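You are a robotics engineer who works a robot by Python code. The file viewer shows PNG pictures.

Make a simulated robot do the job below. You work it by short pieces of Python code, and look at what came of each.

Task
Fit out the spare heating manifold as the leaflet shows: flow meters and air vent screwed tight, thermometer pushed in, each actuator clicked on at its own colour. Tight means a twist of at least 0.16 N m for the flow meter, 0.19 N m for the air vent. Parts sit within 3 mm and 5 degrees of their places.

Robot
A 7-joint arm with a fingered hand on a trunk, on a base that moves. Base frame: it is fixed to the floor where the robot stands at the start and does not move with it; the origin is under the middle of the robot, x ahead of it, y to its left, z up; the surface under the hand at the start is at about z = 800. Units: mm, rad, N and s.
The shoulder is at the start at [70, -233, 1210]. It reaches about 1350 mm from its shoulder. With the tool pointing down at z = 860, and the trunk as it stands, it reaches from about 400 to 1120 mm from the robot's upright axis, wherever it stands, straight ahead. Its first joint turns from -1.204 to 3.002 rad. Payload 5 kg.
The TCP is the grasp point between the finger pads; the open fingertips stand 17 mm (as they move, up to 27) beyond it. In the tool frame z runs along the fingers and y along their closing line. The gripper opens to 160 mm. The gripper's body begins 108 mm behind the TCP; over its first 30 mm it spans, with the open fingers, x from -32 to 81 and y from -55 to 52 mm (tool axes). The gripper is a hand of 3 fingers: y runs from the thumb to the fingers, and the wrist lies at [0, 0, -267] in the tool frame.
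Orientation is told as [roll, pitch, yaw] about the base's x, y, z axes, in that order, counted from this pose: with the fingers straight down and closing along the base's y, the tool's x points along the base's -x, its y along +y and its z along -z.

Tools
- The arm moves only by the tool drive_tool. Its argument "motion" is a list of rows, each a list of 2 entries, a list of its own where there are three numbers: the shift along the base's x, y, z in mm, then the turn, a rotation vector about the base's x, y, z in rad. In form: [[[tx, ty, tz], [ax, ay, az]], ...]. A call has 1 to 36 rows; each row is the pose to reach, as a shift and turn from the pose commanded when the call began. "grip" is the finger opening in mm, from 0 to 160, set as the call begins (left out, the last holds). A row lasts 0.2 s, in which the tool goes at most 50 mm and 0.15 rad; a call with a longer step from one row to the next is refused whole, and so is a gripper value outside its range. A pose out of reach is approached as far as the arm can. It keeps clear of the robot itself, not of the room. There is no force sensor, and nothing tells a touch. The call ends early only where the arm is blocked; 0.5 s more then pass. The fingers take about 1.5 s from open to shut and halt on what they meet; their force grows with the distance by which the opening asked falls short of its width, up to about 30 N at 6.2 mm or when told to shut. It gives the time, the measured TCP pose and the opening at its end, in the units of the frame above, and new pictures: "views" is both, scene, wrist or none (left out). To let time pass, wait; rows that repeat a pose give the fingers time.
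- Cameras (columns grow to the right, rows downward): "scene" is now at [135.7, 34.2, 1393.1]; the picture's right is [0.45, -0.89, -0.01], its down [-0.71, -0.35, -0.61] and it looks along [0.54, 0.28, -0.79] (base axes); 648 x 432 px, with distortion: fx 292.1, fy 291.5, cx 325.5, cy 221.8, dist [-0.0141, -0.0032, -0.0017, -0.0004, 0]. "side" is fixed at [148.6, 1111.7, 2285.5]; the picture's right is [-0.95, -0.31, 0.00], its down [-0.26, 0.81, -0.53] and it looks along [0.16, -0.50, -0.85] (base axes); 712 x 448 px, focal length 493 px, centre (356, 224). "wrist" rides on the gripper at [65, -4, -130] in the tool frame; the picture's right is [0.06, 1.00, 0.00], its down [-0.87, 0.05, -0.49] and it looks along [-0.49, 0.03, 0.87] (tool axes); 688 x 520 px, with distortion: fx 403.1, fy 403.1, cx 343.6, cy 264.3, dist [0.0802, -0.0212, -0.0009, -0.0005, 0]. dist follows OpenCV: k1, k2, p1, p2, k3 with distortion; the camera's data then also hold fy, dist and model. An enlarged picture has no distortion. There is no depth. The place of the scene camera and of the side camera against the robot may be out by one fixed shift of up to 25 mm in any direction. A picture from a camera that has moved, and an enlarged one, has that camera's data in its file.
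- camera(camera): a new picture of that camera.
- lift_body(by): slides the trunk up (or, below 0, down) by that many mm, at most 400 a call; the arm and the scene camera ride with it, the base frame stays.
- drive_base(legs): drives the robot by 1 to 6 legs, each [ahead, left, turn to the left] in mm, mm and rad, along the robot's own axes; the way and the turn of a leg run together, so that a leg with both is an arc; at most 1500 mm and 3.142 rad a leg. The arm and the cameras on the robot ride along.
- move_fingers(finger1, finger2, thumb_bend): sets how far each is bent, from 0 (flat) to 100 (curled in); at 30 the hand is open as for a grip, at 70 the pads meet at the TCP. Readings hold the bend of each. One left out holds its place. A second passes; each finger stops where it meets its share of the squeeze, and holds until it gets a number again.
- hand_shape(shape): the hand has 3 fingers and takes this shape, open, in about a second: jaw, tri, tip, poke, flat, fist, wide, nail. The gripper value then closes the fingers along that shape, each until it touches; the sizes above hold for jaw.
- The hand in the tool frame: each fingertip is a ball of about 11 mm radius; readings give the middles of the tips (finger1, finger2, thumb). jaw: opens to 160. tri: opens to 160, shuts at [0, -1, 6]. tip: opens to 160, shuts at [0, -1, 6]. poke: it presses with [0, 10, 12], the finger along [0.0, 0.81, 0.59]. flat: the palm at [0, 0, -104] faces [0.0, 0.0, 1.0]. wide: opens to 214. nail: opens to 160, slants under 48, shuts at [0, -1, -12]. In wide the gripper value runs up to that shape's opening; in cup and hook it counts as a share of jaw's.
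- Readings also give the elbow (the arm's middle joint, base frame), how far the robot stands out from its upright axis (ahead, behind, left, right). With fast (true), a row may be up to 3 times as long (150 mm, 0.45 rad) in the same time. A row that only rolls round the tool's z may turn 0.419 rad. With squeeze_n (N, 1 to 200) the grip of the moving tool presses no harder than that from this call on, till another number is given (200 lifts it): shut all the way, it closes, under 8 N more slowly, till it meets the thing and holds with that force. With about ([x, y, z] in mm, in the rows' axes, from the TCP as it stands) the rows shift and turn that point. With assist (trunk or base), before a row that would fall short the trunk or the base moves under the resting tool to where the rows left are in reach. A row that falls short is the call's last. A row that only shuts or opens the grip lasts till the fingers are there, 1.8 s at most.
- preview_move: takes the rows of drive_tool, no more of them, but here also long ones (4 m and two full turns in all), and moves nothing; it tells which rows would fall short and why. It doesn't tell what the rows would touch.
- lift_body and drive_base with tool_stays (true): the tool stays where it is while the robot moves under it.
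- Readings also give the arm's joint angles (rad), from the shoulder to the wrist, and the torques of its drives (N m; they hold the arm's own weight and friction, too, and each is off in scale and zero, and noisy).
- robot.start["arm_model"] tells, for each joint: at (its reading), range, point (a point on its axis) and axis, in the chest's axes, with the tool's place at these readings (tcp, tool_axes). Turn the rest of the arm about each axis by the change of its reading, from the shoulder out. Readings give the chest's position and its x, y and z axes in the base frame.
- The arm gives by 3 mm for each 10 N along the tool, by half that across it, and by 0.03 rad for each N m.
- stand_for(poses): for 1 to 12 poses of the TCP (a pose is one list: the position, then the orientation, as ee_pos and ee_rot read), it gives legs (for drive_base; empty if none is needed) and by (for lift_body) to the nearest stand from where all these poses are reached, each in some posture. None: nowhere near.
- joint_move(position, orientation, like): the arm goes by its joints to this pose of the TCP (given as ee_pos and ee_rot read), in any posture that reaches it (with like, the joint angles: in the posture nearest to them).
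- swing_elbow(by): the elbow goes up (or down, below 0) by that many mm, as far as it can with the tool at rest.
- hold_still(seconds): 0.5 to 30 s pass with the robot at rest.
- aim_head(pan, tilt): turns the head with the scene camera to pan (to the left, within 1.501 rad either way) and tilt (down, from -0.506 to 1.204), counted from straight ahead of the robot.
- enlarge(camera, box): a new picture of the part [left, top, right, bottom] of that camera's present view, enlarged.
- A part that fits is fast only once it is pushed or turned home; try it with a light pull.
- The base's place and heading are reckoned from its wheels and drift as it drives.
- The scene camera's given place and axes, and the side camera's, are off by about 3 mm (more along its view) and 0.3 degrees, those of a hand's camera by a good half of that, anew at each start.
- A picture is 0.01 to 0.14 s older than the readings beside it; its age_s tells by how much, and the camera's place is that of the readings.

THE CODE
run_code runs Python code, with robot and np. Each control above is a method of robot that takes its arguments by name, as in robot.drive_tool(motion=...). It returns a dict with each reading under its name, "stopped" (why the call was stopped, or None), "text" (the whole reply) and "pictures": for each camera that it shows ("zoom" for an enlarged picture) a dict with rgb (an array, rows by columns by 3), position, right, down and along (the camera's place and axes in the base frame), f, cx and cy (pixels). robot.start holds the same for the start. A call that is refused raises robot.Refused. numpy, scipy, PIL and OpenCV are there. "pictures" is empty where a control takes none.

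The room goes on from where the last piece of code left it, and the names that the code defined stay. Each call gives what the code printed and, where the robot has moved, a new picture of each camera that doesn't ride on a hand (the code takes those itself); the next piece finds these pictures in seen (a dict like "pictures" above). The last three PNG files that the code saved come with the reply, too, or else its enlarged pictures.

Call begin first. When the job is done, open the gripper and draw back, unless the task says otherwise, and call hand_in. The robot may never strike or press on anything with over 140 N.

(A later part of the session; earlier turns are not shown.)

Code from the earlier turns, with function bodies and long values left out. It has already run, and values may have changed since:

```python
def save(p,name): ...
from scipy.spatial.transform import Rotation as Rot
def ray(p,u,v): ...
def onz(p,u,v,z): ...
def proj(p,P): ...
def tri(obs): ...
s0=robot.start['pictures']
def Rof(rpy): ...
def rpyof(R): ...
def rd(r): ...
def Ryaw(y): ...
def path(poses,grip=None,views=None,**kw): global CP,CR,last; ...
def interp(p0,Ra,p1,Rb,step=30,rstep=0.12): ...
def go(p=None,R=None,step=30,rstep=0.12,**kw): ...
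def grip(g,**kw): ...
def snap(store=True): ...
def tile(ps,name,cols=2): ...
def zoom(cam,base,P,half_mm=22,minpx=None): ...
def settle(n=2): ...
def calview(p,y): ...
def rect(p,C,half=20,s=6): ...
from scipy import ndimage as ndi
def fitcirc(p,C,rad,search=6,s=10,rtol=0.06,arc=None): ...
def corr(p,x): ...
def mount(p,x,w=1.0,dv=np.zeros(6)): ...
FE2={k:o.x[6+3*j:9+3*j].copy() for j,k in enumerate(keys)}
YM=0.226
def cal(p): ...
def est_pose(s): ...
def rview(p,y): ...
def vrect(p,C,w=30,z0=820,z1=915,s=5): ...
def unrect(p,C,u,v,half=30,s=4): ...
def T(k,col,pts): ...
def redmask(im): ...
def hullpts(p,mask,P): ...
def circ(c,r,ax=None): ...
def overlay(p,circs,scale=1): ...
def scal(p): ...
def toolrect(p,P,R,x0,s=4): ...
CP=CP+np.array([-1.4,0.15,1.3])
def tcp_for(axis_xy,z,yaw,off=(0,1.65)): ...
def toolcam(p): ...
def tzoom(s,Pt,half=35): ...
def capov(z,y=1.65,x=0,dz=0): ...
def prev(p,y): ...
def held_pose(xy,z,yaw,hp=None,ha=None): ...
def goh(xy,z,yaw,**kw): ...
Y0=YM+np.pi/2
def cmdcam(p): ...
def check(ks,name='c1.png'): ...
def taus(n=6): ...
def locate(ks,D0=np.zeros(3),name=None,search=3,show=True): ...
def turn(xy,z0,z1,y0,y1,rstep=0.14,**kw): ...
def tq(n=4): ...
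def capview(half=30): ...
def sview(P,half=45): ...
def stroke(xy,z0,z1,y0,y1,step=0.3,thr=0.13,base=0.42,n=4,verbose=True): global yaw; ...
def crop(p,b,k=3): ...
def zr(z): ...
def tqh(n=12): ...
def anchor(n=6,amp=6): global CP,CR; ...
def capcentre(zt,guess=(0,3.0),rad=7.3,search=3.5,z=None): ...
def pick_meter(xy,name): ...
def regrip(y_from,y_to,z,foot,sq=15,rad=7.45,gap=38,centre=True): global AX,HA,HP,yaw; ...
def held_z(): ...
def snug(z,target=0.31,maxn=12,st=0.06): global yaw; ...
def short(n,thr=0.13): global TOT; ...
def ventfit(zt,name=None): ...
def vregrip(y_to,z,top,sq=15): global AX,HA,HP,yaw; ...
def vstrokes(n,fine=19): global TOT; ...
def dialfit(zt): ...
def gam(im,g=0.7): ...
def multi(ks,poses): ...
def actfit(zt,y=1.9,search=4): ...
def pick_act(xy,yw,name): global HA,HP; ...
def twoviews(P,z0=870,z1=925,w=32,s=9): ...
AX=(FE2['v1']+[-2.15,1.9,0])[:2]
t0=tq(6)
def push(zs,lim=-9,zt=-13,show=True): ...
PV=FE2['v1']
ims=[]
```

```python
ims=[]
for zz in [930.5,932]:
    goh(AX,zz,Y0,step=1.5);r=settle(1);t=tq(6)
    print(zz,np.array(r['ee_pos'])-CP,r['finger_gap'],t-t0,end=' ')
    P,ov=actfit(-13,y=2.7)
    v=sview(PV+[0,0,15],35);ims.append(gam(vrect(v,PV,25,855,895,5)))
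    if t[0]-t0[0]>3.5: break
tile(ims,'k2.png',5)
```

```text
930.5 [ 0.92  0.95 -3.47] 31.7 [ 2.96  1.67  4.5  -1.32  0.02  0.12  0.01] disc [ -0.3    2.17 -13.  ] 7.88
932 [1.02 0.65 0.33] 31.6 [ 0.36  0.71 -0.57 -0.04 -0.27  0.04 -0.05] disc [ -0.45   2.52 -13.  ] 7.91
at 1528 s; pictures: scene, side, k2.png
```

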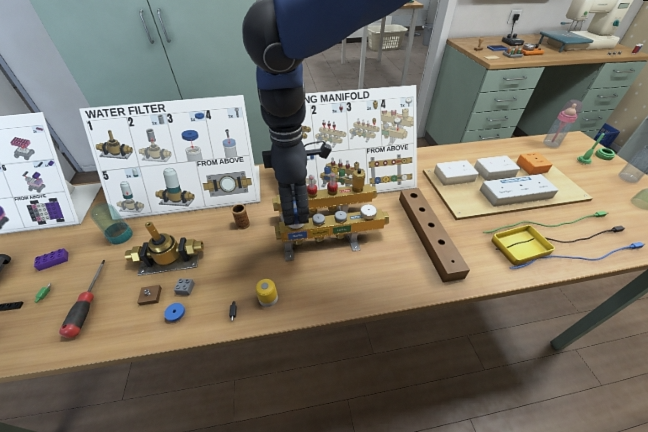

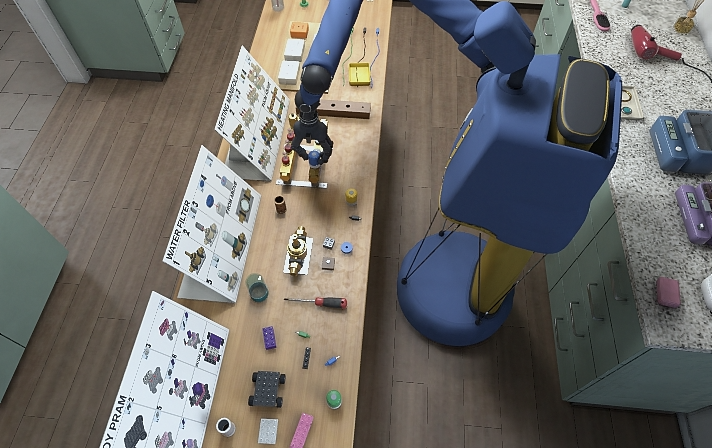

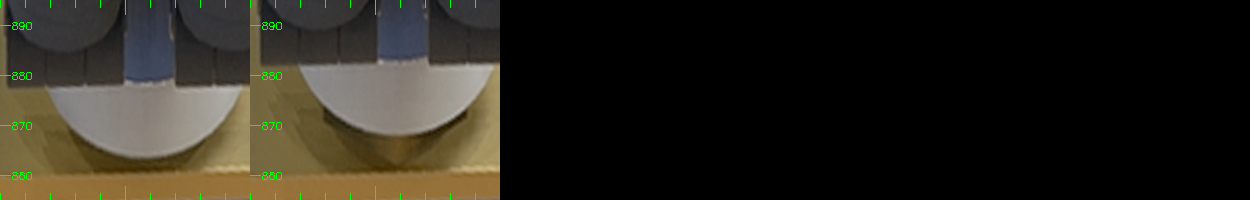

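```python
def edgez(v,P):
    """height of the grey skirt's front edge over the bar's front edge, mm"""
    im=vrect(v,P,25,850,895,20).astype(float)
    sat=(im[...,0]-im[...,2])/(im.sum(2)+1)
    cols=slice(int((25+3)*20),int((25+5.5)*20))
    lum=im[:,cols,2].mean(1);lum=ndi.gaussian_filter1d(lum,3);g=np.gradient(lum)
    zz=895-(np.arange(len(lum))+.5)/20
    m=(zz<874)&(zz>858);i=np.argmin(np.where(m,g,0))
    red=ndi.gaussian_filter1d((im[:,cols,0]-im[:,cols,1]).mean(1),3);g2=np.gradient(red)
    m=(zz<863)&(zz>856);j=np.argmax(np.where(m,g2,0))
    return round(zz[i],2),round(zz[j],2),round(zz[i]-zz[j],2)
AX=AX+[-0.5,0]
ims=[]
for zz in [930,929,928,927.3,926.6,926,925.3,924.6,924,923,922,920,918]:
    goh(AX,zz,Y0,step=1.5);r=settle(1);t=tq(5)
    v=sview(PV+[0,0,15],35);ims.append(gam(vrect(v,PV,25,855,895,5)))
    print(zz,np.array(r['ee_pos'])-CP,(t-t0)[:4],edgez(v,PV))
tile(ims,'k3.png',5)
```

```text
930 [0.72 0.45 0.93] [-0.6  -0.02 -0.39  0.79] (np.float64(866.12), np.float64(860.12), np.float64(6.0))
929 [ 1.22 -0.55  0.33] [-0.76 -0.6  -0.41  0.17] (np.float64(864.88), np.float64(860.08), np.float64(4.8))
928 [ 0.42  0.15 -0.87] [-1.09 -0.19 -0.43  1.11] (np.float64(863.68), np.float64(860.28), np.float64(3.4))
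927.3 [ 0.52  0.25 -0.37] [-0.39  0.1  -0.41  0.21] (np.float64(863.52), np.float64(860.18), np.float64(3.35))
926.6 [ 0.02 -0.45  0.63] [-0.54  0.65 -1.45  0.87] (np.float64(862.42), np.float64(860.18), np.float64(2.25))
926 [-0.28 -0.45  1.13] [-0.74 -0.67 -1.28  1.11] (np.float64(862.22), np.float64(860.22), np.float64(2.0))
925.3 [ 1.32 -1.05  2.13] [-2.26 -1.07 -2.87  1.45] (np.float64(863.52), np.float64(860.22), np.float64(3.3))
924.6 [ 1.42 -1.05  2.83] [-2.22 -0.71 -3.15  1.72] (np.float64(863.52), np.float64(860.18), np.float64(3.35))
924 [ 1.32 -1.05  3.23] [-4.05 -2.65 -3.88  2.4 ] (np.float64(863.42), np.float64(860.18), np.float64(3.25))
923 [ 1.32 -1.05  4.03] [-4.81 -3.08 -4.42  2.62] (np.float64(863.52), np.float64(860.18), np.float64(3.35))
922 [ 1.32 -0.95  5.03] [-5.34 -2.78 -4.56  2.73] (np.float64(863.42), np.float64(860.08), np.float64(3.35))
920 [1.02 0.15 5.53] [-7.03 -4.31 -6.95  2.92] (np.float64(863.52), np.float64(860.48), np.float64(3.05))
918 [1.22 0.15 7.23] [-7.75 -4.78 -8.26  2.91] (np.float64(863.52), np.float64(860.42), np.float64(3.1))
at 1558 s; pictures: scene, side, k3.png
```

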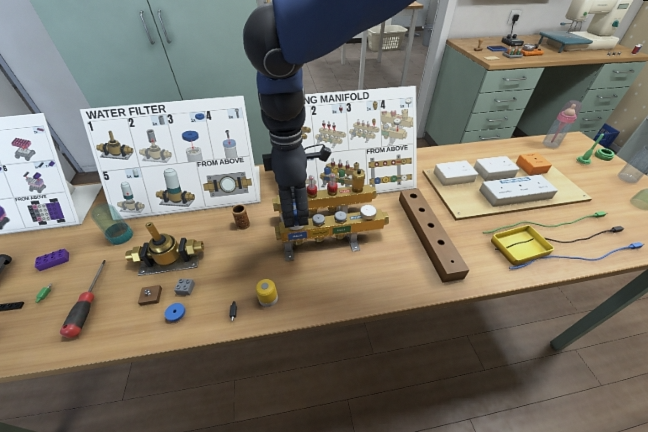

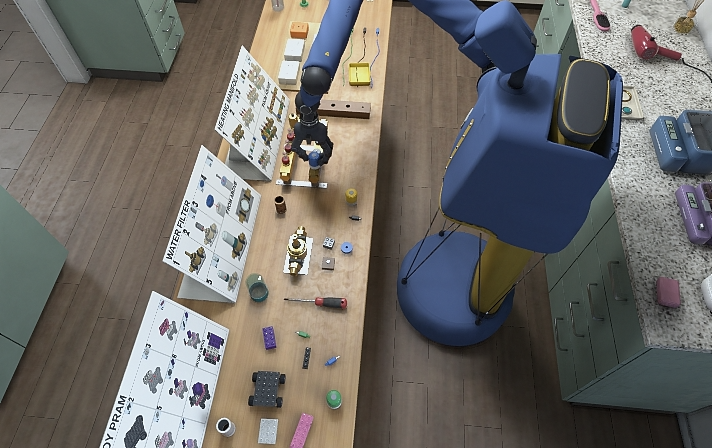

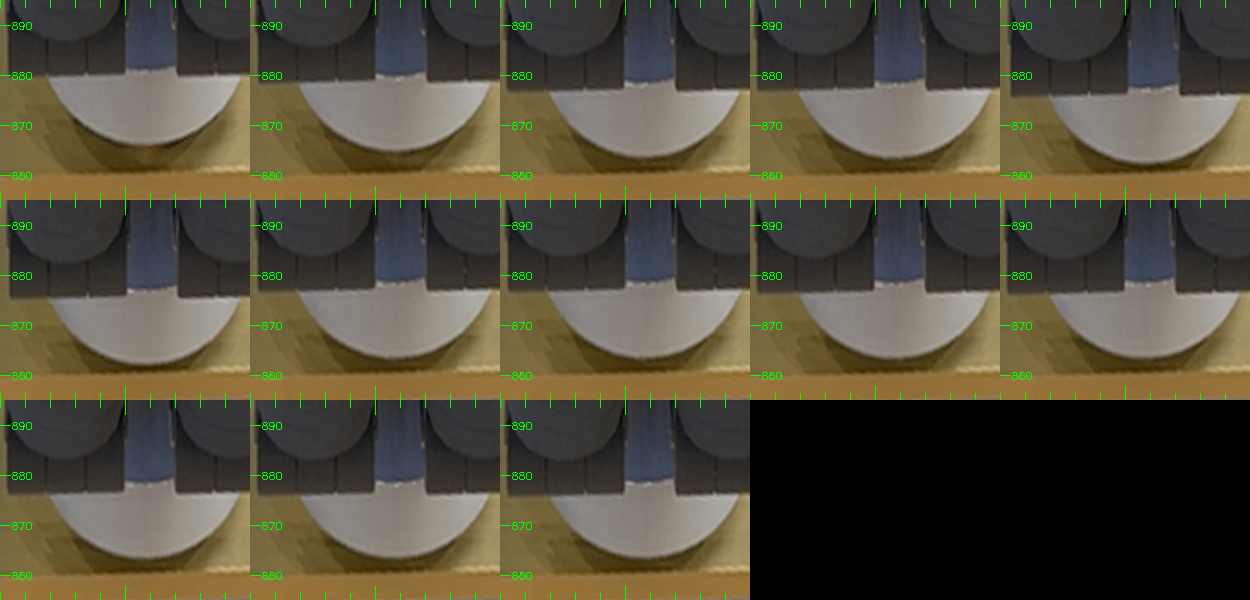

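```python
def pulltest(zs,lim=1.4):
    for zz in zs:
        goh(AX,zz,Y0,step=1.5);r=settle(1);t=tq(6)
        v=sview(PV+[0,0,15],35)
        print('pull',zz,np.array(r['ee_pos'])-CP,(t-t0)[:4],edgez(v,PV))
        if (t-t0)[0]>lim: break
pulltest([925,927.5,928.5,929.3])
goh(AX,922,Y0,step=1.5);settle(1);print(tq(4)-t0)
goh(AX,926,Y0,step=1.5)
grip(54);settle(1)
go(CP+[0,0,70],step=10);settle(1)
v=sview(PV+[0,0,15],35);print(edgez(v,PV));save(v,'k4.png')
```

```text
pull 925 [1.02 0.05 0.93] [-2.07 -1.34 -1.6   1.85] (np.float64(863.42), np.float64(860.18), np.float64(3.25))
pull 927.5 [ 2.22 -0.75  0.03] [0.12 0.15 0.4  1.34] (np.float64(863.48), np.float64(860.32), np.float64(3.15))
pull 928.5 [ 2.42 -0.75 -0.97] [ 0.76 -0.16  0.88  0.29] (np.float64(863.52), np.float64(860.32), np.float64(3.2))
pull 929.3 [ 2.22 -0.75 -1.57] [1.09 0.11 2.86 0.6 ] (np.float64(863.42), np.float64(860.32), np.float64(3.1))
[-5.07 -3.26 -3.93  2.28  0.84  0.55 -0.03]
(np.float64(863.48), np.float64(860.22), np.float64(3.25))
at 1576 s; pictures: scene, side, k4.png
```

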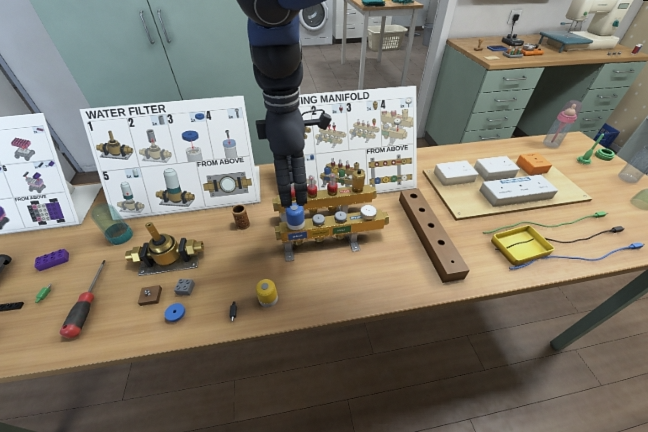

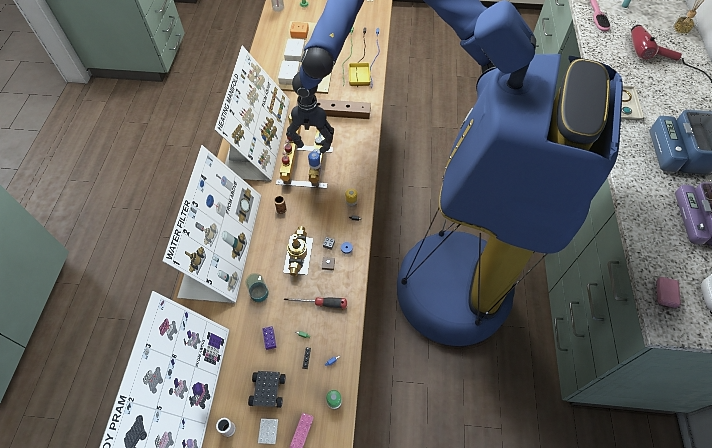

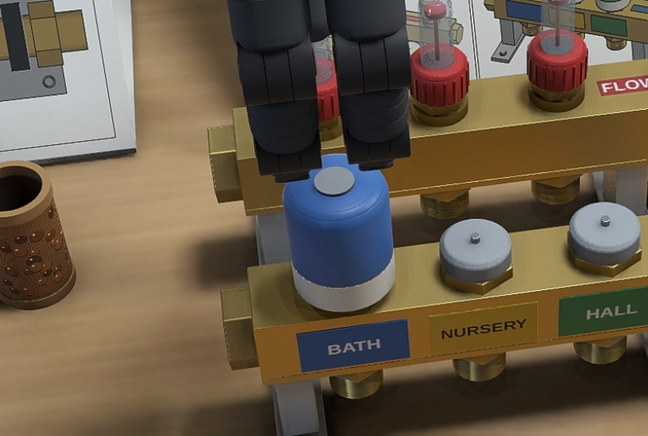

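```python
go([540,120,1000],0.9)
anchor(4)
HP=np.array([0,1.9,0.]);HA=np.array([0,0,1.])
goh(FE2['yel'],960,YM)
P=pick_act(FE2['yel'],YM,'k5.png')
```

```text
anchor [1.5  0.38 0.45] [0.35 0.43 0.8 ] [-0.13 -9.45  5.98]
disc [-2.64  1.65 46.  ] 7.93
t 1587.9 pos [477.9, 142.8, 840.4] rot [0.002, 0.006, 0.225] gap 54.7 stopped None
  tips [[15.5, 37.0, 6.5], [-14.3, 36.9, 6.1], [0.1, -39.4, 5.5]] bend [57.0, 57.0, 56.0] q [1.951, 0.026, -1.948, 2.166, -1.063, 0.12, 1.874] tau [33.22, 6.58, 23.28, -3.94, -0.56, -0.24, 0.42]
disc [  1.74   3.62 -13.  ] 7.86
disc [ -0.06   1.71 -13.  ] 7.91
t 1591.3 pos [476.0, 143.6, 841.5] rot [0.002, 0.006, 0.225] gap 32.9 stopped None
  tips [[15.2, 26.3, 6.6], [-15.2, 24.6, 6.2], [0.0, -28.9, 3.9]] bend [63.0, 63.0, 61.0] q [1.95, 0.023, -1.948, 2.166, -1.063, 0.119, 1.88] tau [33.32, 5.77, 23.44, -3.23, -0.34, -0.49, 0.52]
t 1594.5 pos [478.6, 145.7, 910.5] rot [0.002, 0.006, 0.225] gap 32.5 stopped None
  tips [[15.3, 24.6, 6.2], [-15.2, 24.6, 6.2], [0.0, -28.9, 3.9]] bend [63.0, 63.0, 61.0] q [2.042, 0.058, -1.868, 2.182, -1.086, 0.237, 1.888] tau [32.01, 7.13, 22.39, -4.6, -0.33, -0.44, 0.36]
disc [  0.08   0.88 -13.  ] 7.91
at 1595 s; pictures: scene, side, k5.png
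```

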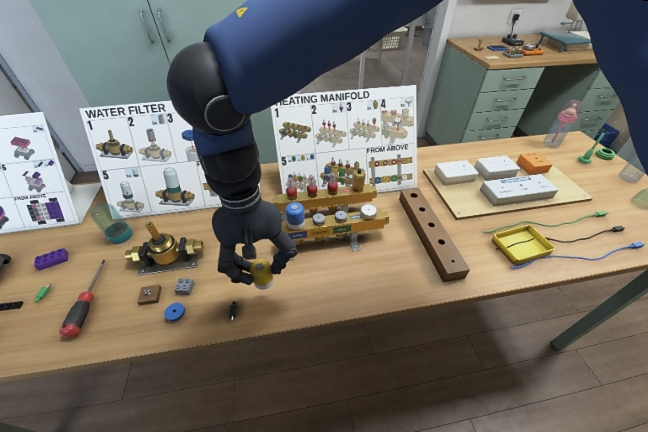

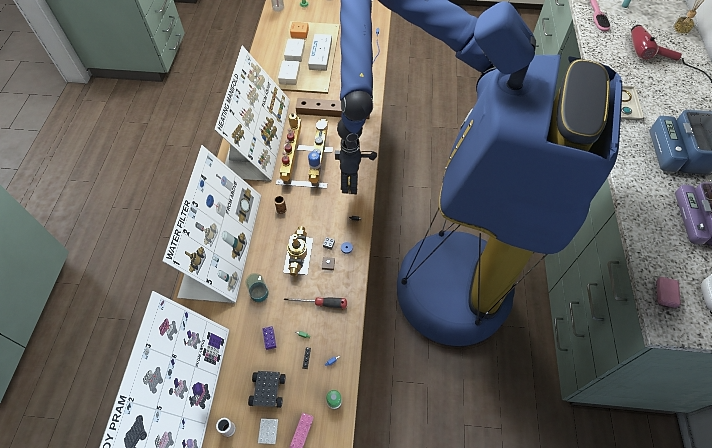

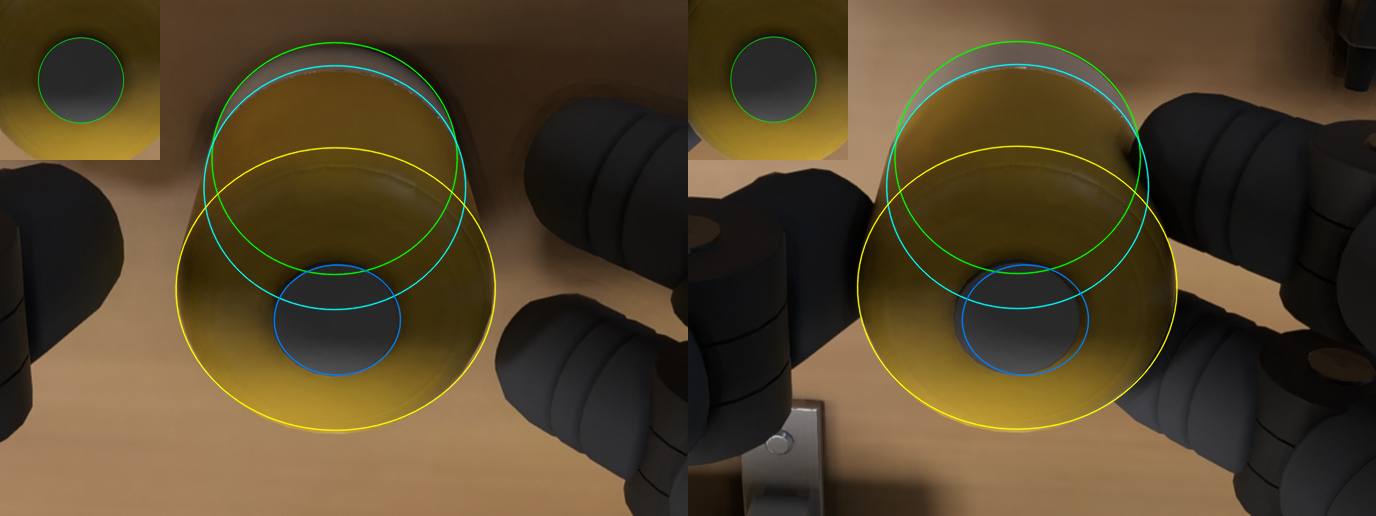

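```python
HP=np.array([0.1,0.8,0.]);HA=np.array([0,-0.003,1.])
go(CP+[0,0,95])
goh([560,60],1005,Y0)
goh(FE2['v2'],1005,Y0);r=settle(2);rd(r)
D,s=locate(['v3'],[0,0,0],search=4)
goh(FE2['v2']+D,955,Y0,step=10);r=settle(3);rd(r)
D,s=locate(['v3'],D)
goh(FE2['v2']+D,945,Y0,step=5);r=settle(3);rd(r)
D1=D.copy();D,s=locate(['v3'],D1)
P,ov=actfit(-13,y=0.9)
tile(twoviews(FE2['v2'])+[s],'k6.png')
```

```text
t 1600.5 pos [643.4, 37.3, 1003.7] rot [0.005, 0.0, 1.788] gap 32.5 stopped None
  tips [[15.3, 24.6, 6.2], [-15.4, 23.4, 5.9], [0.0, -28.9, 3.9]] bend [63.0, 63.0, 61.0] q [2.232, 0.255, -2.063, 1.993, -1.037, 0.464, -0.086] tau [34.53, 2.03, 22.72, -7.64, -0.28, -0.44, 0.51]
  D [1.14 3.45 0.  ] dyaw -0.0 res [0. 0.] [('v3', 1.72)]
t 1602.8 pos [644.4, 42.5, 953.9] rot [0.006, 0.0, 1.788] gap 32.5 stopped None
  tips [[15.3, 24.6, 6.2], [-15.4, 23.4, 5.9], [0.0, -28.9, 3.9]] bend [63.0, 63.0, 61.0] q [2.164, 0.237, -2.08, 1.993, -1.019, 0.387, -0.073] tau [35.8, 2.6, 23.46, -6.85, -0.41, -0.36, 0.48]
  D [0.78 1.62 0.  ] dyaw 0.0 res [ 0. -0.] [('v3', 1.7)]
t 1604.4 pos [644.4, 41.3, 944.5] rot [0.006, 0.0, 1.788] gap 32.7 stopped None
  tips [[15.3, 24.6, 6.2], [-15.1, 24.8, 5.8], [0.0, -28.9, 3.9]] bend [63.0, 63.0, 61.0] q [2.152, 0.237, -2.086, 1.995, -1.018, 0.372, -0.075] tau [36.22, 3.23, 22.53, -6.42, -0.3, -0.28, 0.59]
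  D [0.24 1.4  0.  ] dyaw 0.0 res [-0. -0.] [('v3', 1.69)]
disc [ -0.02   1.06 -13.  ] 7.92
at 1604 s; pictures: scene, side, k6.png
```

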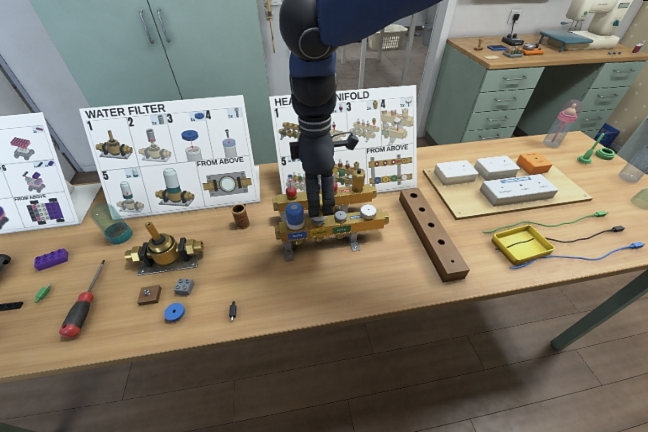

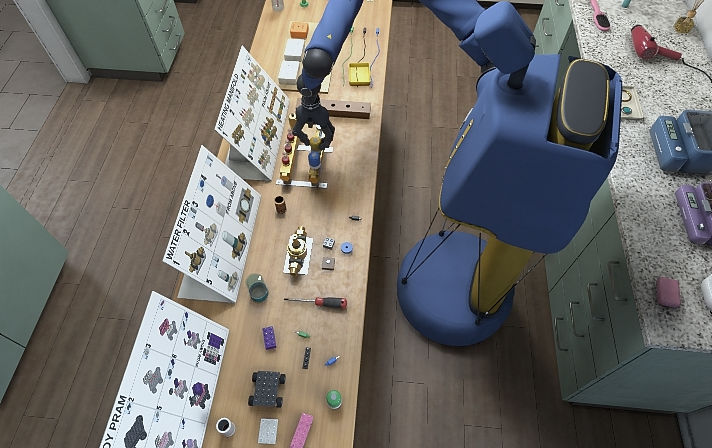

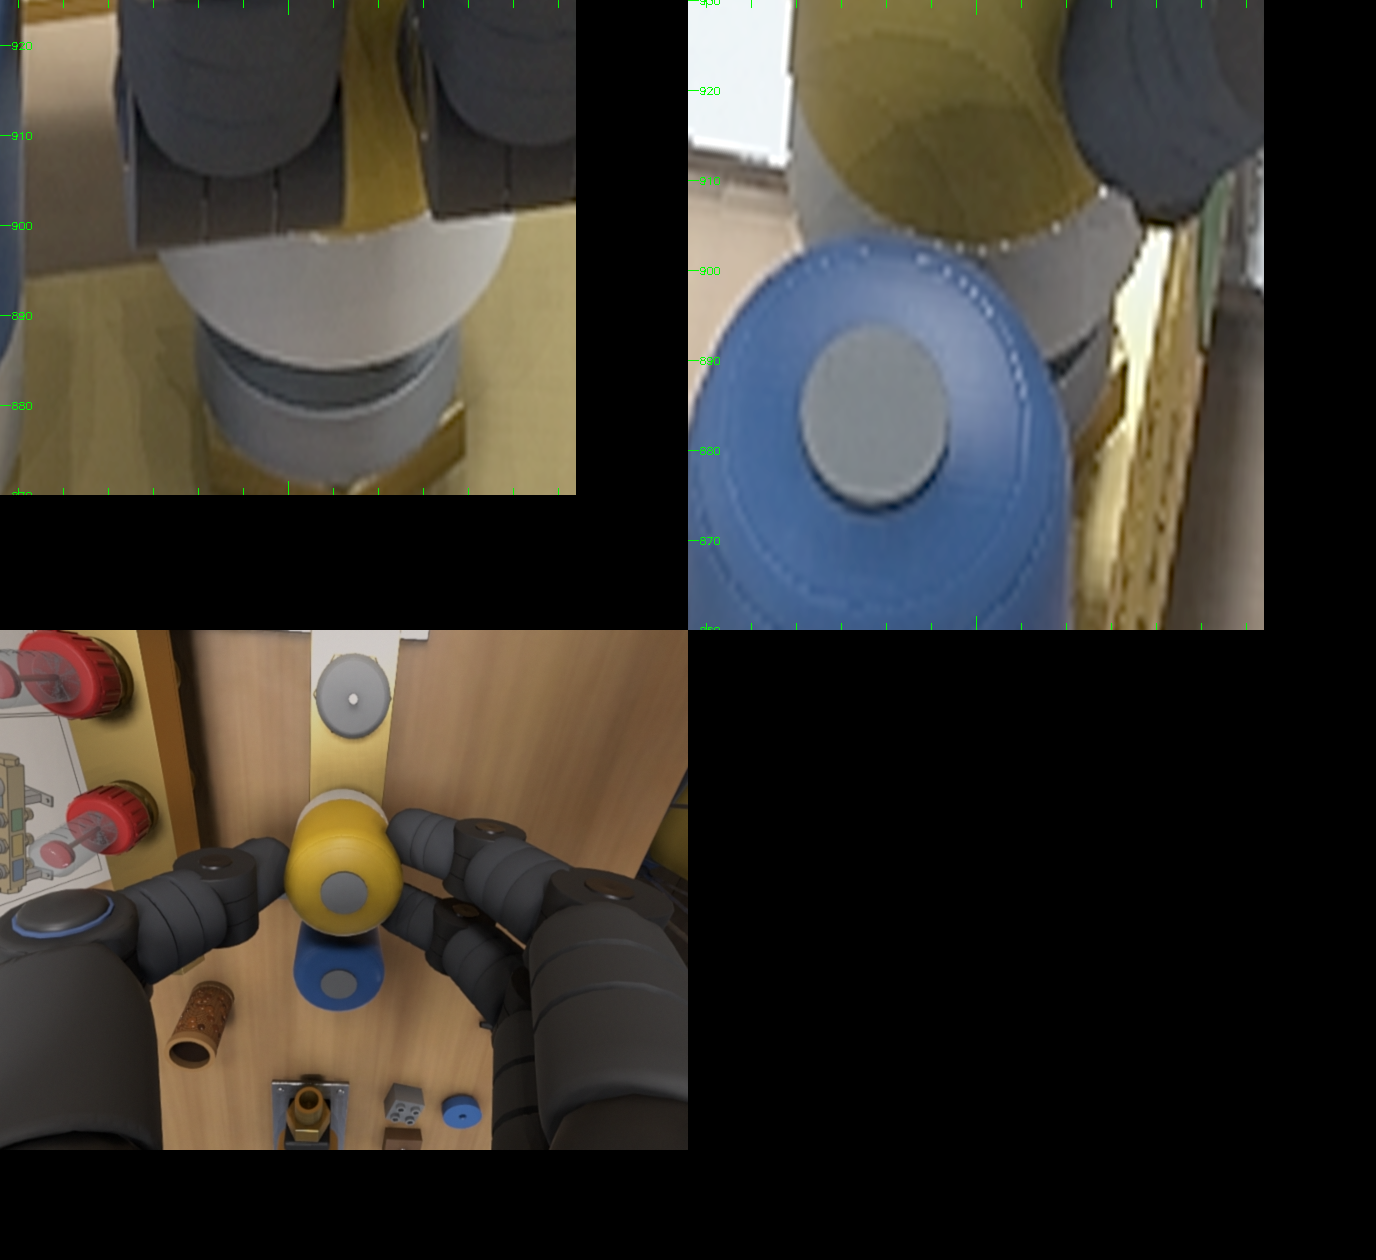

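```python
AX=(FE2['v2']+[0.4,1.45,0])[:2];PV=FE2['v2']
def seat(zs,lim=-7):
    ims=[]
    for zz in zs:
        goh(AX,zz,Y0,step=1.5);r=settle(1);t=tq(4)
        v=sview(PV+[0,0,15],35);ims.append(gam(vrect(v,PV,25,855,895,5)))
        print(zz,np.array(r['ee_pos'])-CP,(t-t0)[:4],[float(x) for x in edgez(v,PV)])
        if (t-t0)[0]<lim: break
    return ims
t0=tq(8);print(t0)
ims=seat([939,935,931,928,926,925,924,922.5,921,919,917])
tile(ims,'k7.png',5)
```

```text
[35.79  2.4  23.24 -6.64 -0.32 -0.39  0.41]
939 [-2.56 -1.28 -0.5 ] [-0.33  0.52 -0.43  0.33] [871.08, 861.38, 9.7]
935 [-1.46 -1.18 -0.4 ] [ 0.13  0.47 -0.43  0.24] [872.08, 861.38, 10.7]
931 [-0.76 -0.28 -1.4 ] [ 0.36  1.14 -0.81  0.63] [868.08, 861.38, 6.7]
928 [0.04 0.62 0.6 ] [ 0.41  0.33 -0.58  0.61] [865.22, 861.28, 3.95]
926 [-1.06 -1.78  0.1 ] [-1.17  0.73 -3.39  0.93] [863.92, 861.38, 2.55]
925 [-0.76 -0.38  3.6 ] [-2.02 -0.7  -5.62  1.53] [864.48, 861.38, 3.1]
924 [-0.76 -0.28  4.5 ] [-3.51 -1.48 -4.69  1.51] [864.58, 861.42, 3.15]
922.5 [-0.66 -0.38  5.8 ] [-4.43 -0.47 -7.96  1.96] [864.48, 861.28, 3.2]
921 [-0.66 -0.38  7.1 ] [-5.16 -1.06 -9.4   2.11] [864.52, 861.28, 3.25]
919 [-0.46  0.52  8.  ] [-7.45 -3.41 -9.29  2.55] [864.42, 861.22, 3.2]
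at 1628 s; pictures: scene, side, k7.png
```

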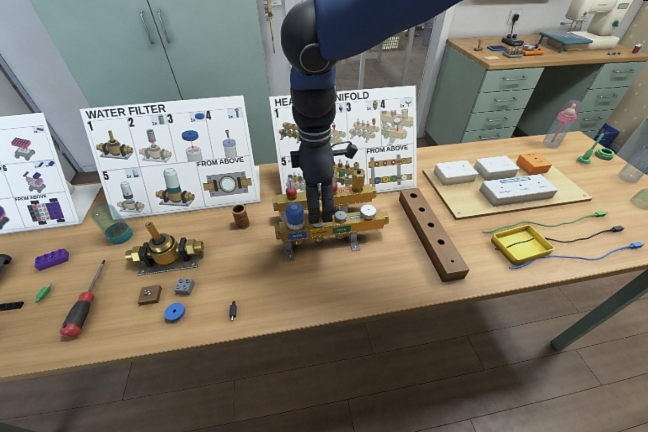

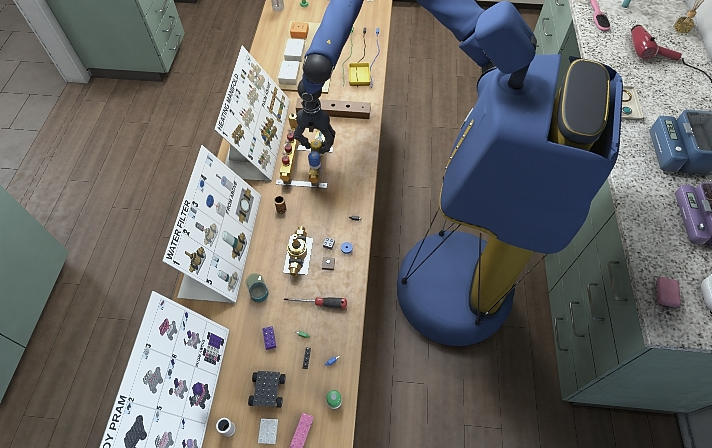

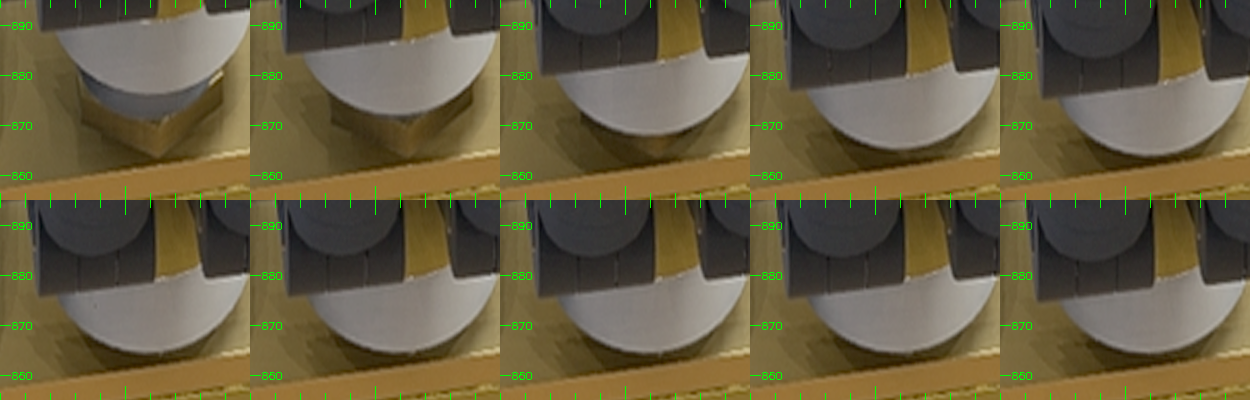

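```python
pulltest([926,928,929.2,930.2,931],lim=1.2)
goh(AX,922,Y0,step=1.5);settle(1);print(tq(4)-t0)
goh(AX,927,Y0,step=1.5)
grip(54);settle(1)
go(CP+[0,0,75],step=10);settle(1)
v=sview(PV+[0,0,15],35);print(edgez(v,PV));save(v,'k8.png')
G=np.array([303.8-2,828-10,900])
print(robot.stand_for(poses=[[*G,0,0,YM],[G[0],G[1],841,0,0,YM],[G[0],G[1],1000,0,0,YM]])['text'])
```

```text
pull 926 [-0.76 -0.88  0.8 ] [-1.93  0.42 -3.21  0.81] (np.float64(864.78), np.float64(861.42), np.float64(3.35))
pull 928 [-0.86 -0.78 -0.9 ] [0.88 0.65 0.05 0.55] (np.float64(864.82), np.float64(861.48), np.float64(3.35))
pull 929.2 [-0.86 -0.78 -1.9 ] [ 2.45  0.89  2.29 -0.08] (np.float64(864.82), np.float64(861.48), np.float64(3.35))
[-5.09 -0.62 -8.45  1.71 -0.79 -0.28  0.01]
(np.float64(864.68), np.float64(861.22), np.float64(3.45))
legs: [[0.0, 150.0, 0.0], [0.0, 0.0, 0.524]]
by: 0.0
at 1644 s; pictures: scene, side, k8.png
```

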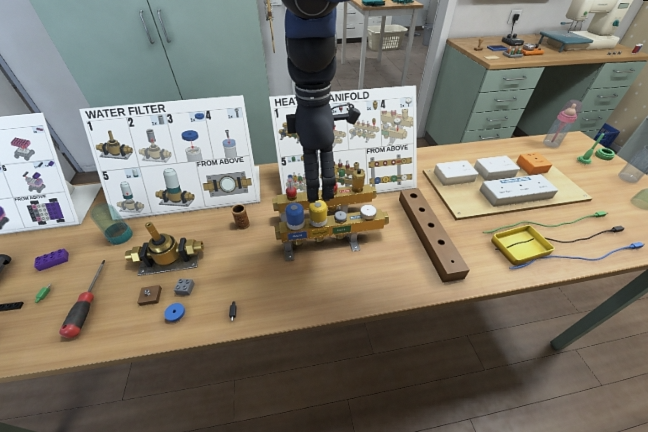

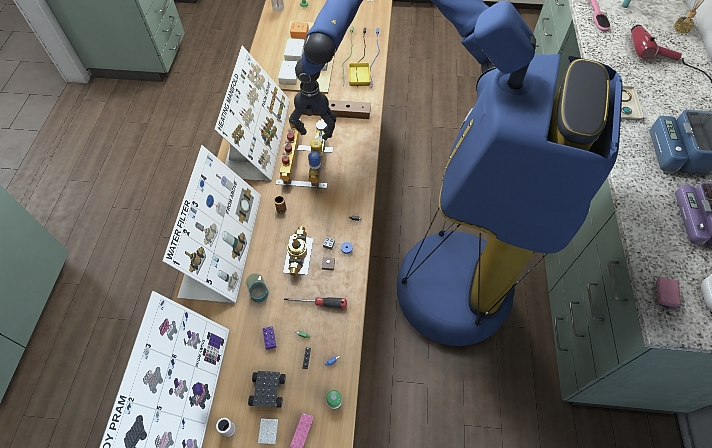

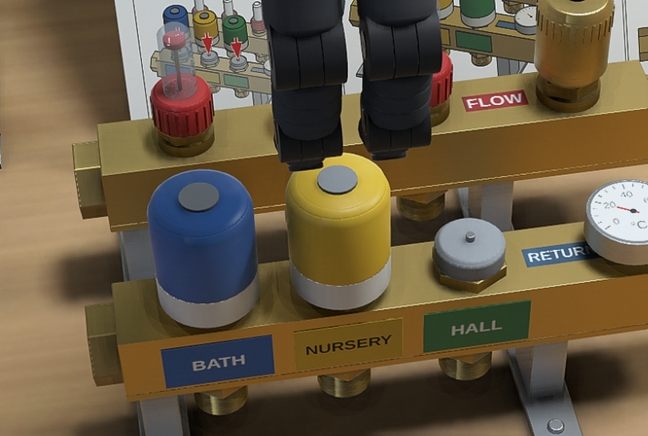

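```python
sp_=robot.camera(camera='side')['pictures']['side']
nv=np.array([np.cos(YM),np.sin(YM)]);tv=np.array([-np.sin(YM),np.cos(YM)])
def nt(P): return np.array([P[:2]@nv,P[:2]@tv])
for nm,u,v,z in [('table edge a',392,5,812),('table edge b',353,445,812),('cab foot',561,438,12),('cab foot2',533,290,12),('counter corner',644,349,912),('counter edge',572,20,912),('base c',457,288,250)]:
    P=onz(sp_,u,v,z);print(nm,P,nt(P))
print('leg foot',nt(onz(s0['scene'],150,304,12)),'green',nt(G))
go([560,20,1060],0.9)
r=go([520,-50,1100],YM);print(r['text'])
p=robot.aim_head(pan=1.45,tilt=0.85)['pictures']['scene']
save(robot.enlarge(camera='side',box=[330,150,712,448])['pictures']['zoom'],'k9.png')
```

```text
table edge a [  658.61 -1013.33   812.  ] [  414.79 -1135.15]
table edge b [219.23 922.39 812.  ] [420.35 849.81]
cab foot [-579.8   516.87   12.  ] [-449.23  633.65]
cab foot2 [-376.37 -141.39   12.  ] [-398.48  -53.46]
counter corner [-491.51  440.63  912.  ] [-380.28  539.56]
counter edge [ -163.66 -1012.57   912.  ] [-386.4  -950.14]
base c [  5.26  86.26 250.  ] [24.45 82.89]
leg foot [462.91 982.36] green [477.42 729.57]
t: 1647.9
ee_pos: [519.5, -50.5, 1099.7]
ee_rot: [0.005, 0.008, 0.224]
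finger_gap: 55.1
shape: jaw
bend: [56.0, 57.0, 56.0]
fingertips: [[14.6, 38.3, 5.4], [-15.2, 37.4, 5.5], [0.2, -38.3, 5.3]]
joint angles: [2.337, 0.499, -1.843, 2.285, -1.199, 0.576, 1.578]
joint torques: [28.21, -6.26, 21.09, -8.59, -0.36, -0.19, 0.35]
elbow: [442.5, -470.9, 1554.9]
joints allow a turn about the tool's z of: [1.396, -4.538]
trunk travel left (down, up): [-600.0, 340.0]
robot x, y, heading: [-2.5, 2.1, 0.004]
stands out: [580.0, 280.0, 280.0, 562.0]
chest position: [3.8, -4.9, 1209.3]
chest axes: [[1.0, 0.0002, -0.0034], [-0.0001, 1.0, 0.0034], [0.0034, -0.0034, 1.0]]
head pan, tilt: [0.051, 0.798]
at 1650 s; pictures: scene, side, k9.png
```

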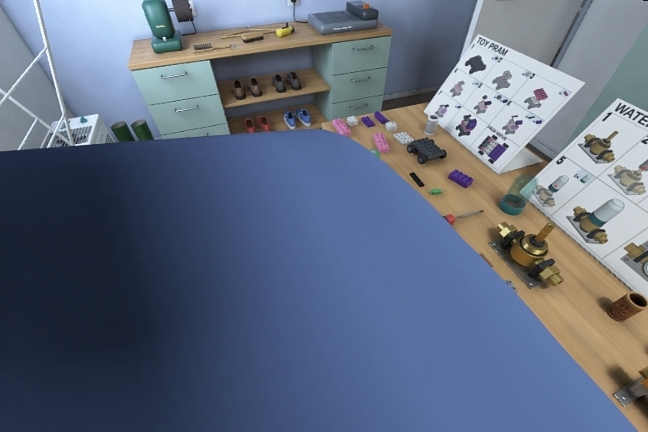

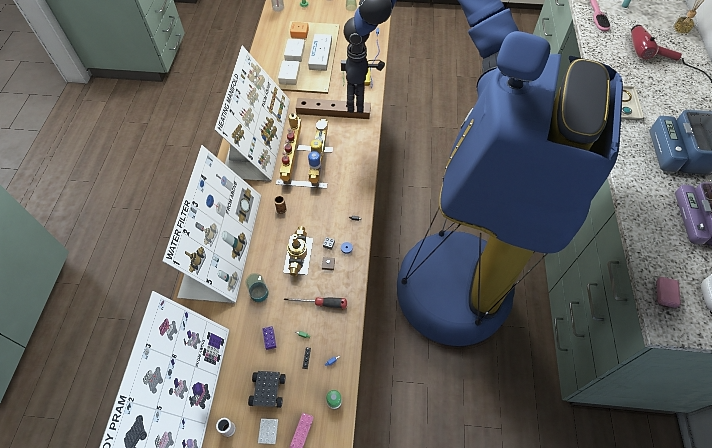

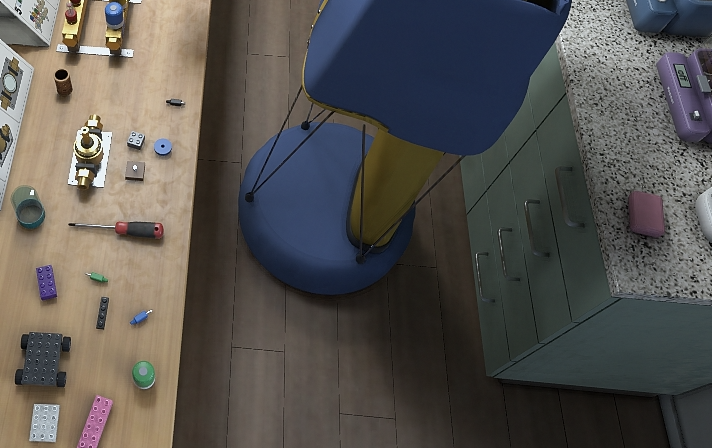

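```python
robot.aim_head(pan=0.3,tilt=0.85)
r=robot.drive_base(legs=[[-64,344,0]]);print(r['text'])
if not r['stopped']:
    r=robot.drive_base(legs=[[0,0,0.6]]);print(r['text'])
last=r;CP=np.array(r['ee_pos']);CR=Rof(r['ee_rot'])
```

```text
t: 1653.9
ee_pos: [453.2, 286.4, 1100.5]
ee_rot: [0.007, 0.007, 0.225]
finger_gap: 55.1
shape: jaw
bend: [56.0, 57.0, 56.0]
fingertips: [[14.6, 38.3, 5.4], [-15.2, 37.4, 5.5], [0.2, -38.3, 5.3]]
joint angles: [2.337, 0.503, -1.845, 2.285, -1.201, 0.578, 1.573]
joint torques: [27.21, -7.61, 21.47, -8.31, -0.16, -0.31, 0.47]
elbow: [381.7, -131.6, 1555.0]
trunk travel left (down, up): [-600.0, 340.0]
robot x, y, heading: [-63.0, 337.8, -0.006]
stands out: [581.0, 280.0, 280.0, 564.0]
chest position: [-61.2, 334.3, 1210.3]
chest axes: [[1.0, -0.001, -0.0037], [0.001, 1.0, 0.004], [0.0037, -0.004, 1.0]]
head pan, tilt: [0.3, 0.848]
t: 1656.0
ee_pos: [395.2, 580.5, 1099.9]
ee_rot: [0.004, 0.007, 0.807]
finger_gap: 55.1
shape: jaw
bend: [56.0, 57.0, 56.0]
fingertips: [[14.6, 38.3, 5.4], [-15.2, 37.4, 5.5], [0.2, -38.3, 5.3]]
joint angles: [2.337, 0.501, -1.845, 2.285, -1.201, 0.578, 1.574]
joint torques: [26.98, -7.95, 20.99, -8.79, -0.19, -0.42, 0.35]
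elbow: [562.1, 190.7, 1558.8]
trunk travel left (down, up): [-600.0, 340.0]
robot x, y, heading: [-65.5, 340.0, 0.58]
stands out: [580.0, 280.0, 280.0, 562.0]
chest position: [-60.2, 340.9, 1209.8]
chest axes: [[0.8361, 0.5486, -0.0035], [-0.5486, 0.8361, 0.0032], [0.0047, -0.0008, 1.0]]
head pan, tilt: [0.3, 0.848]
at 1656 s; pictures: scene, side
```

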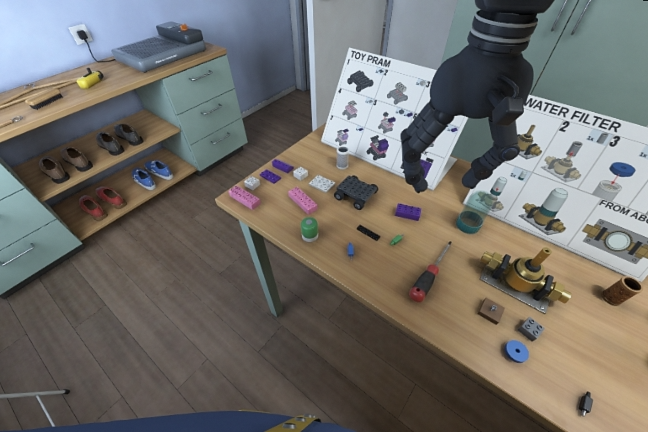

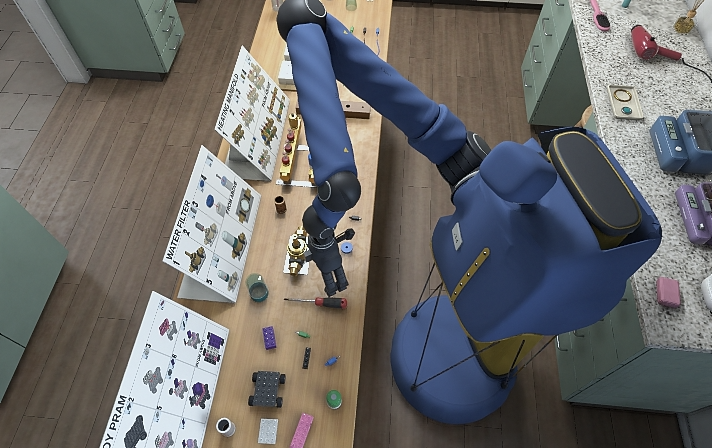

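```python
Gs=onz(scal(seen['scene']),309,221,854);print(Gs)
YG=0.9
HP=np.array([0,1.9,0.]);HA=np.array([0,0,1.])
prev([Gs[0],Gs[1],841],YG)
goh(Gs,1020,YG,grip=100)
goh(Gs,950,YG,step=15);r=settle(2);rd(r)
s=snap(False);save(s,'l1.png')
```

```text
[305.64 818.13 854.  ]
every row is in reach
fingertips at the last pose, as now bent (base frame): [[267.0, 831.0, 834.0], [286.0, 854.0, 834.0], [336.0, 795.0, 835.0]]
t 1660.7 pos [307.3, 817.4, 950.9] rot [-0.004, -0.003, 0.9] gap 98.9 stopped None
  tips [[15.6, 59.7, 5.9], [-15.6, 60.7, 6.5], [-1.0, -62.2, 4.7]] bend [45.0, 45.0, 45.0] q [2.089, 0.01, -1.902, 1.929, -1.093, 0.37, 1.6] tau [34.89, 9.33, 22.94, -6.3, -0.35, -0.4, 0.39]
at 1661 s; pictures: scene, side, l1.png
```

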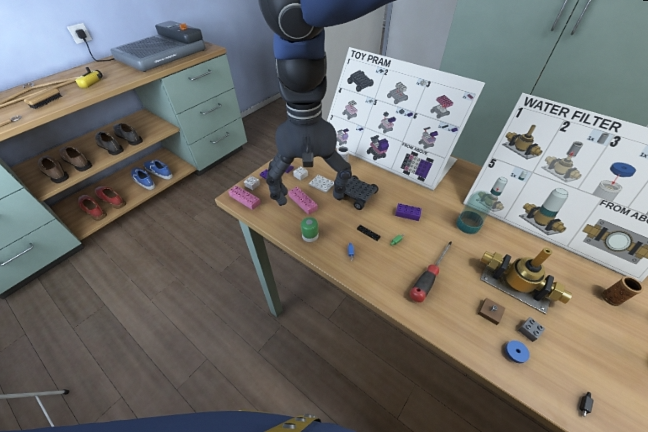

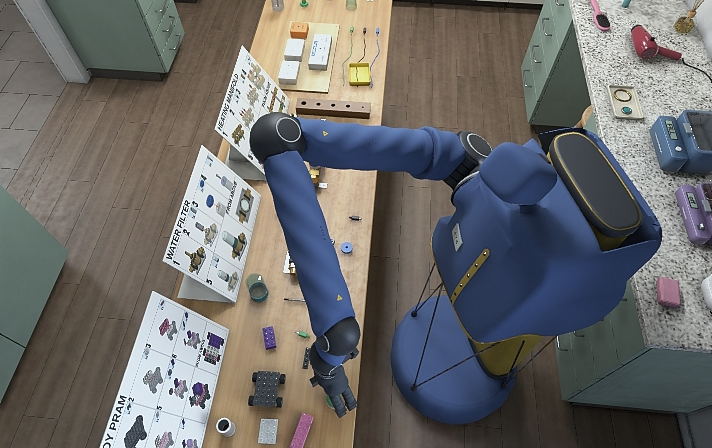

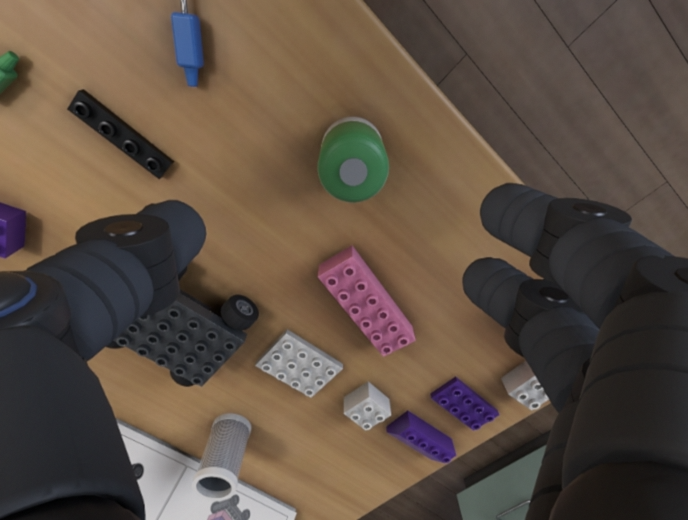

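```python
Gw=onz(cmdcam(s),353.5,172,854);print(Gw)
P=pick_act(Gw,YG,'l2.png')
```

```text
[302.49 821.72 854.  ]
disc [ 0.61  0.98 46.  ] 7.91
t 1664.5 pos [306.0, 821.8, 841.2] rot [-0.002, 0.0, 0.901] gap 53.2 stopped None
  tips [[14.6, 37.3, 5.3], [-15.1, 36.9, 7.0], [0.4, -38.7, 5.4]] bend [57.0, 57.0, 57.0] q [1.962, -0.04, -2.002, 1.906, -1.033, 0.225, 1.602] tau [35.39, 8.01, 24.66, -5.23, -0.46, -0.37, 0.52]
disc [  0.93   2.   -13.  ] 7.82
disc [  0.04   2.07 -13.  ] 7.88
t 1667.4 pos [303.9, 821.0, 839.5] rot [-0.002, 0.0, 0.901] gap 34.0 stopped None
  tips [[15.9, 28.6, 5.1], [-15.3, 27.1, 5.7], [0.2, -26.7, 3.4]] bend [62.0, 62.0, 62.0] q [1.96, -0.04, -2.002, 1.908, -1.033, 0.223, 1.604] tau [36.11, 6.79, 24.91, -5.92, -0.23, -0.39, 0.34]
t 1670.3 pos [303.3, 821.5, 910.0] rot [-0.002, 0.001, 0.901] gap 33.8 stopped None
  tips [[15.9, 28.6, 5.1], [-15.3, 27.1, 5.7], [0.2, -26.7, 3.4]] bend [62.0, 62.0, 62.0] q [2.039, -0.012, -1.932, 1.923, -1.075, 0.314, 1.607] tau [34.69, 9.32, 24.6, -5.81, -0.26, -0.33, 0.48]
disc [ -0.37   3.03 -13.  ] 7.92
at 1670 s; pictures: scene, side, l2.png
```

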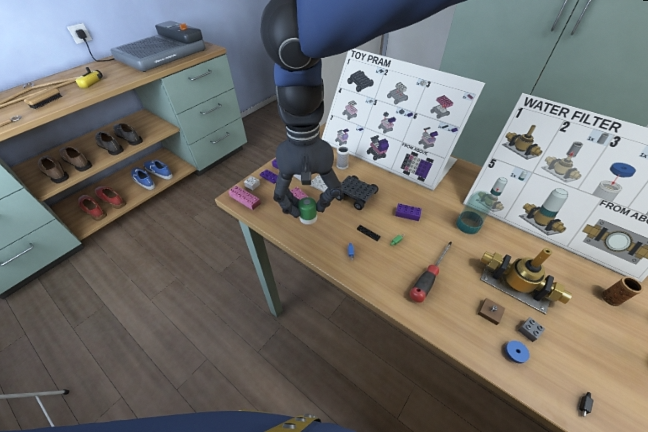

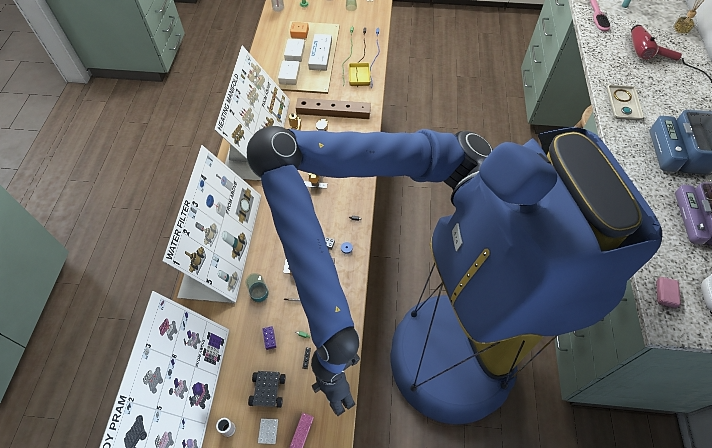

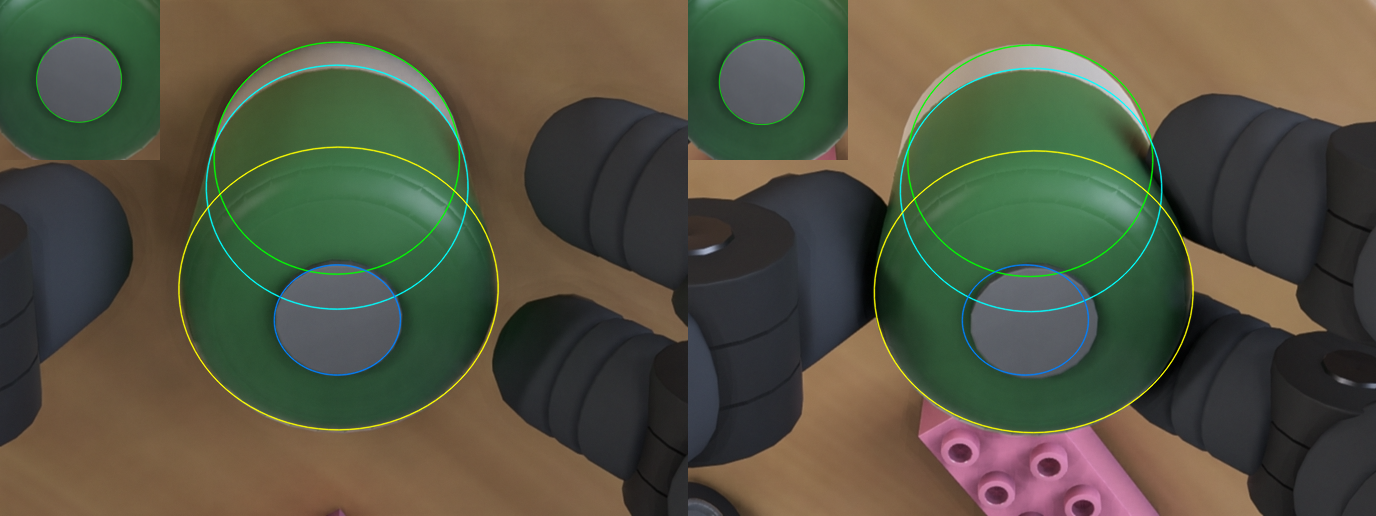

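```python
go(CP+[0,0,190],step=25)
go([395,580,1100],0.807)
r=robot.drive_base(legs=[[0,0,-0.58]]);x,y,h=r['robot x, y, heading'];print(x,y,h,r['stopped'])
d=Rot.from_rotvec([0,0,-h]).apply([5-x,3-y,0])
if not r['stopped']:
    r=robot.drive_base(legs=[[float(d[0]),float(d[1]),0]]);print(r['text'])
last=r;CP=np.array(r['ee_pos']);CR=Rof(r['ee_rot'])
robot.aim_head(pan=0.05,tilt=0.8)
```

```text
-64.0 340.1 0.011 None
t: 1679.6
ee_pos: [521.3, -44.4, 1101.3]
ee_rot: [-0.001, 0.001, 0.238]
finger_gap: 34.0
shape: jaw
bend: [62.0, 62.0, 62.0]
fingertips: [[14.8, 26.9, 5.6], [-15.3, 26.8, 6.2], [0.2, -26.7, 3.4]]
joint angles: [2.325, 0.499, -1.824, 2.286, -1.22, 0.572, 1.576]
joint torques: [28.34, -6.25, 21.41, -8.9, -0.17, -0.3, 0.38]
elbow: [454.5, -464.7, 1552.2]
trunk travel left (down, up): [-600.0, 340.0]
robot x, y, heading: [4.2, 0.4, 0.012]
stands out: [578.0, 280.0, 280.0, 560.0]
chest position: [8.0, -4.0, 1209.2]
chest axes: [[0.9999, 0.0113, -0.0038], [-0.0113, 0.9999, 0.0034], [0.0038, -0.0034, 1.0]]
head pan, tilt: [0.3, 0.848]
at 1681 s; pictures: scene, side
```

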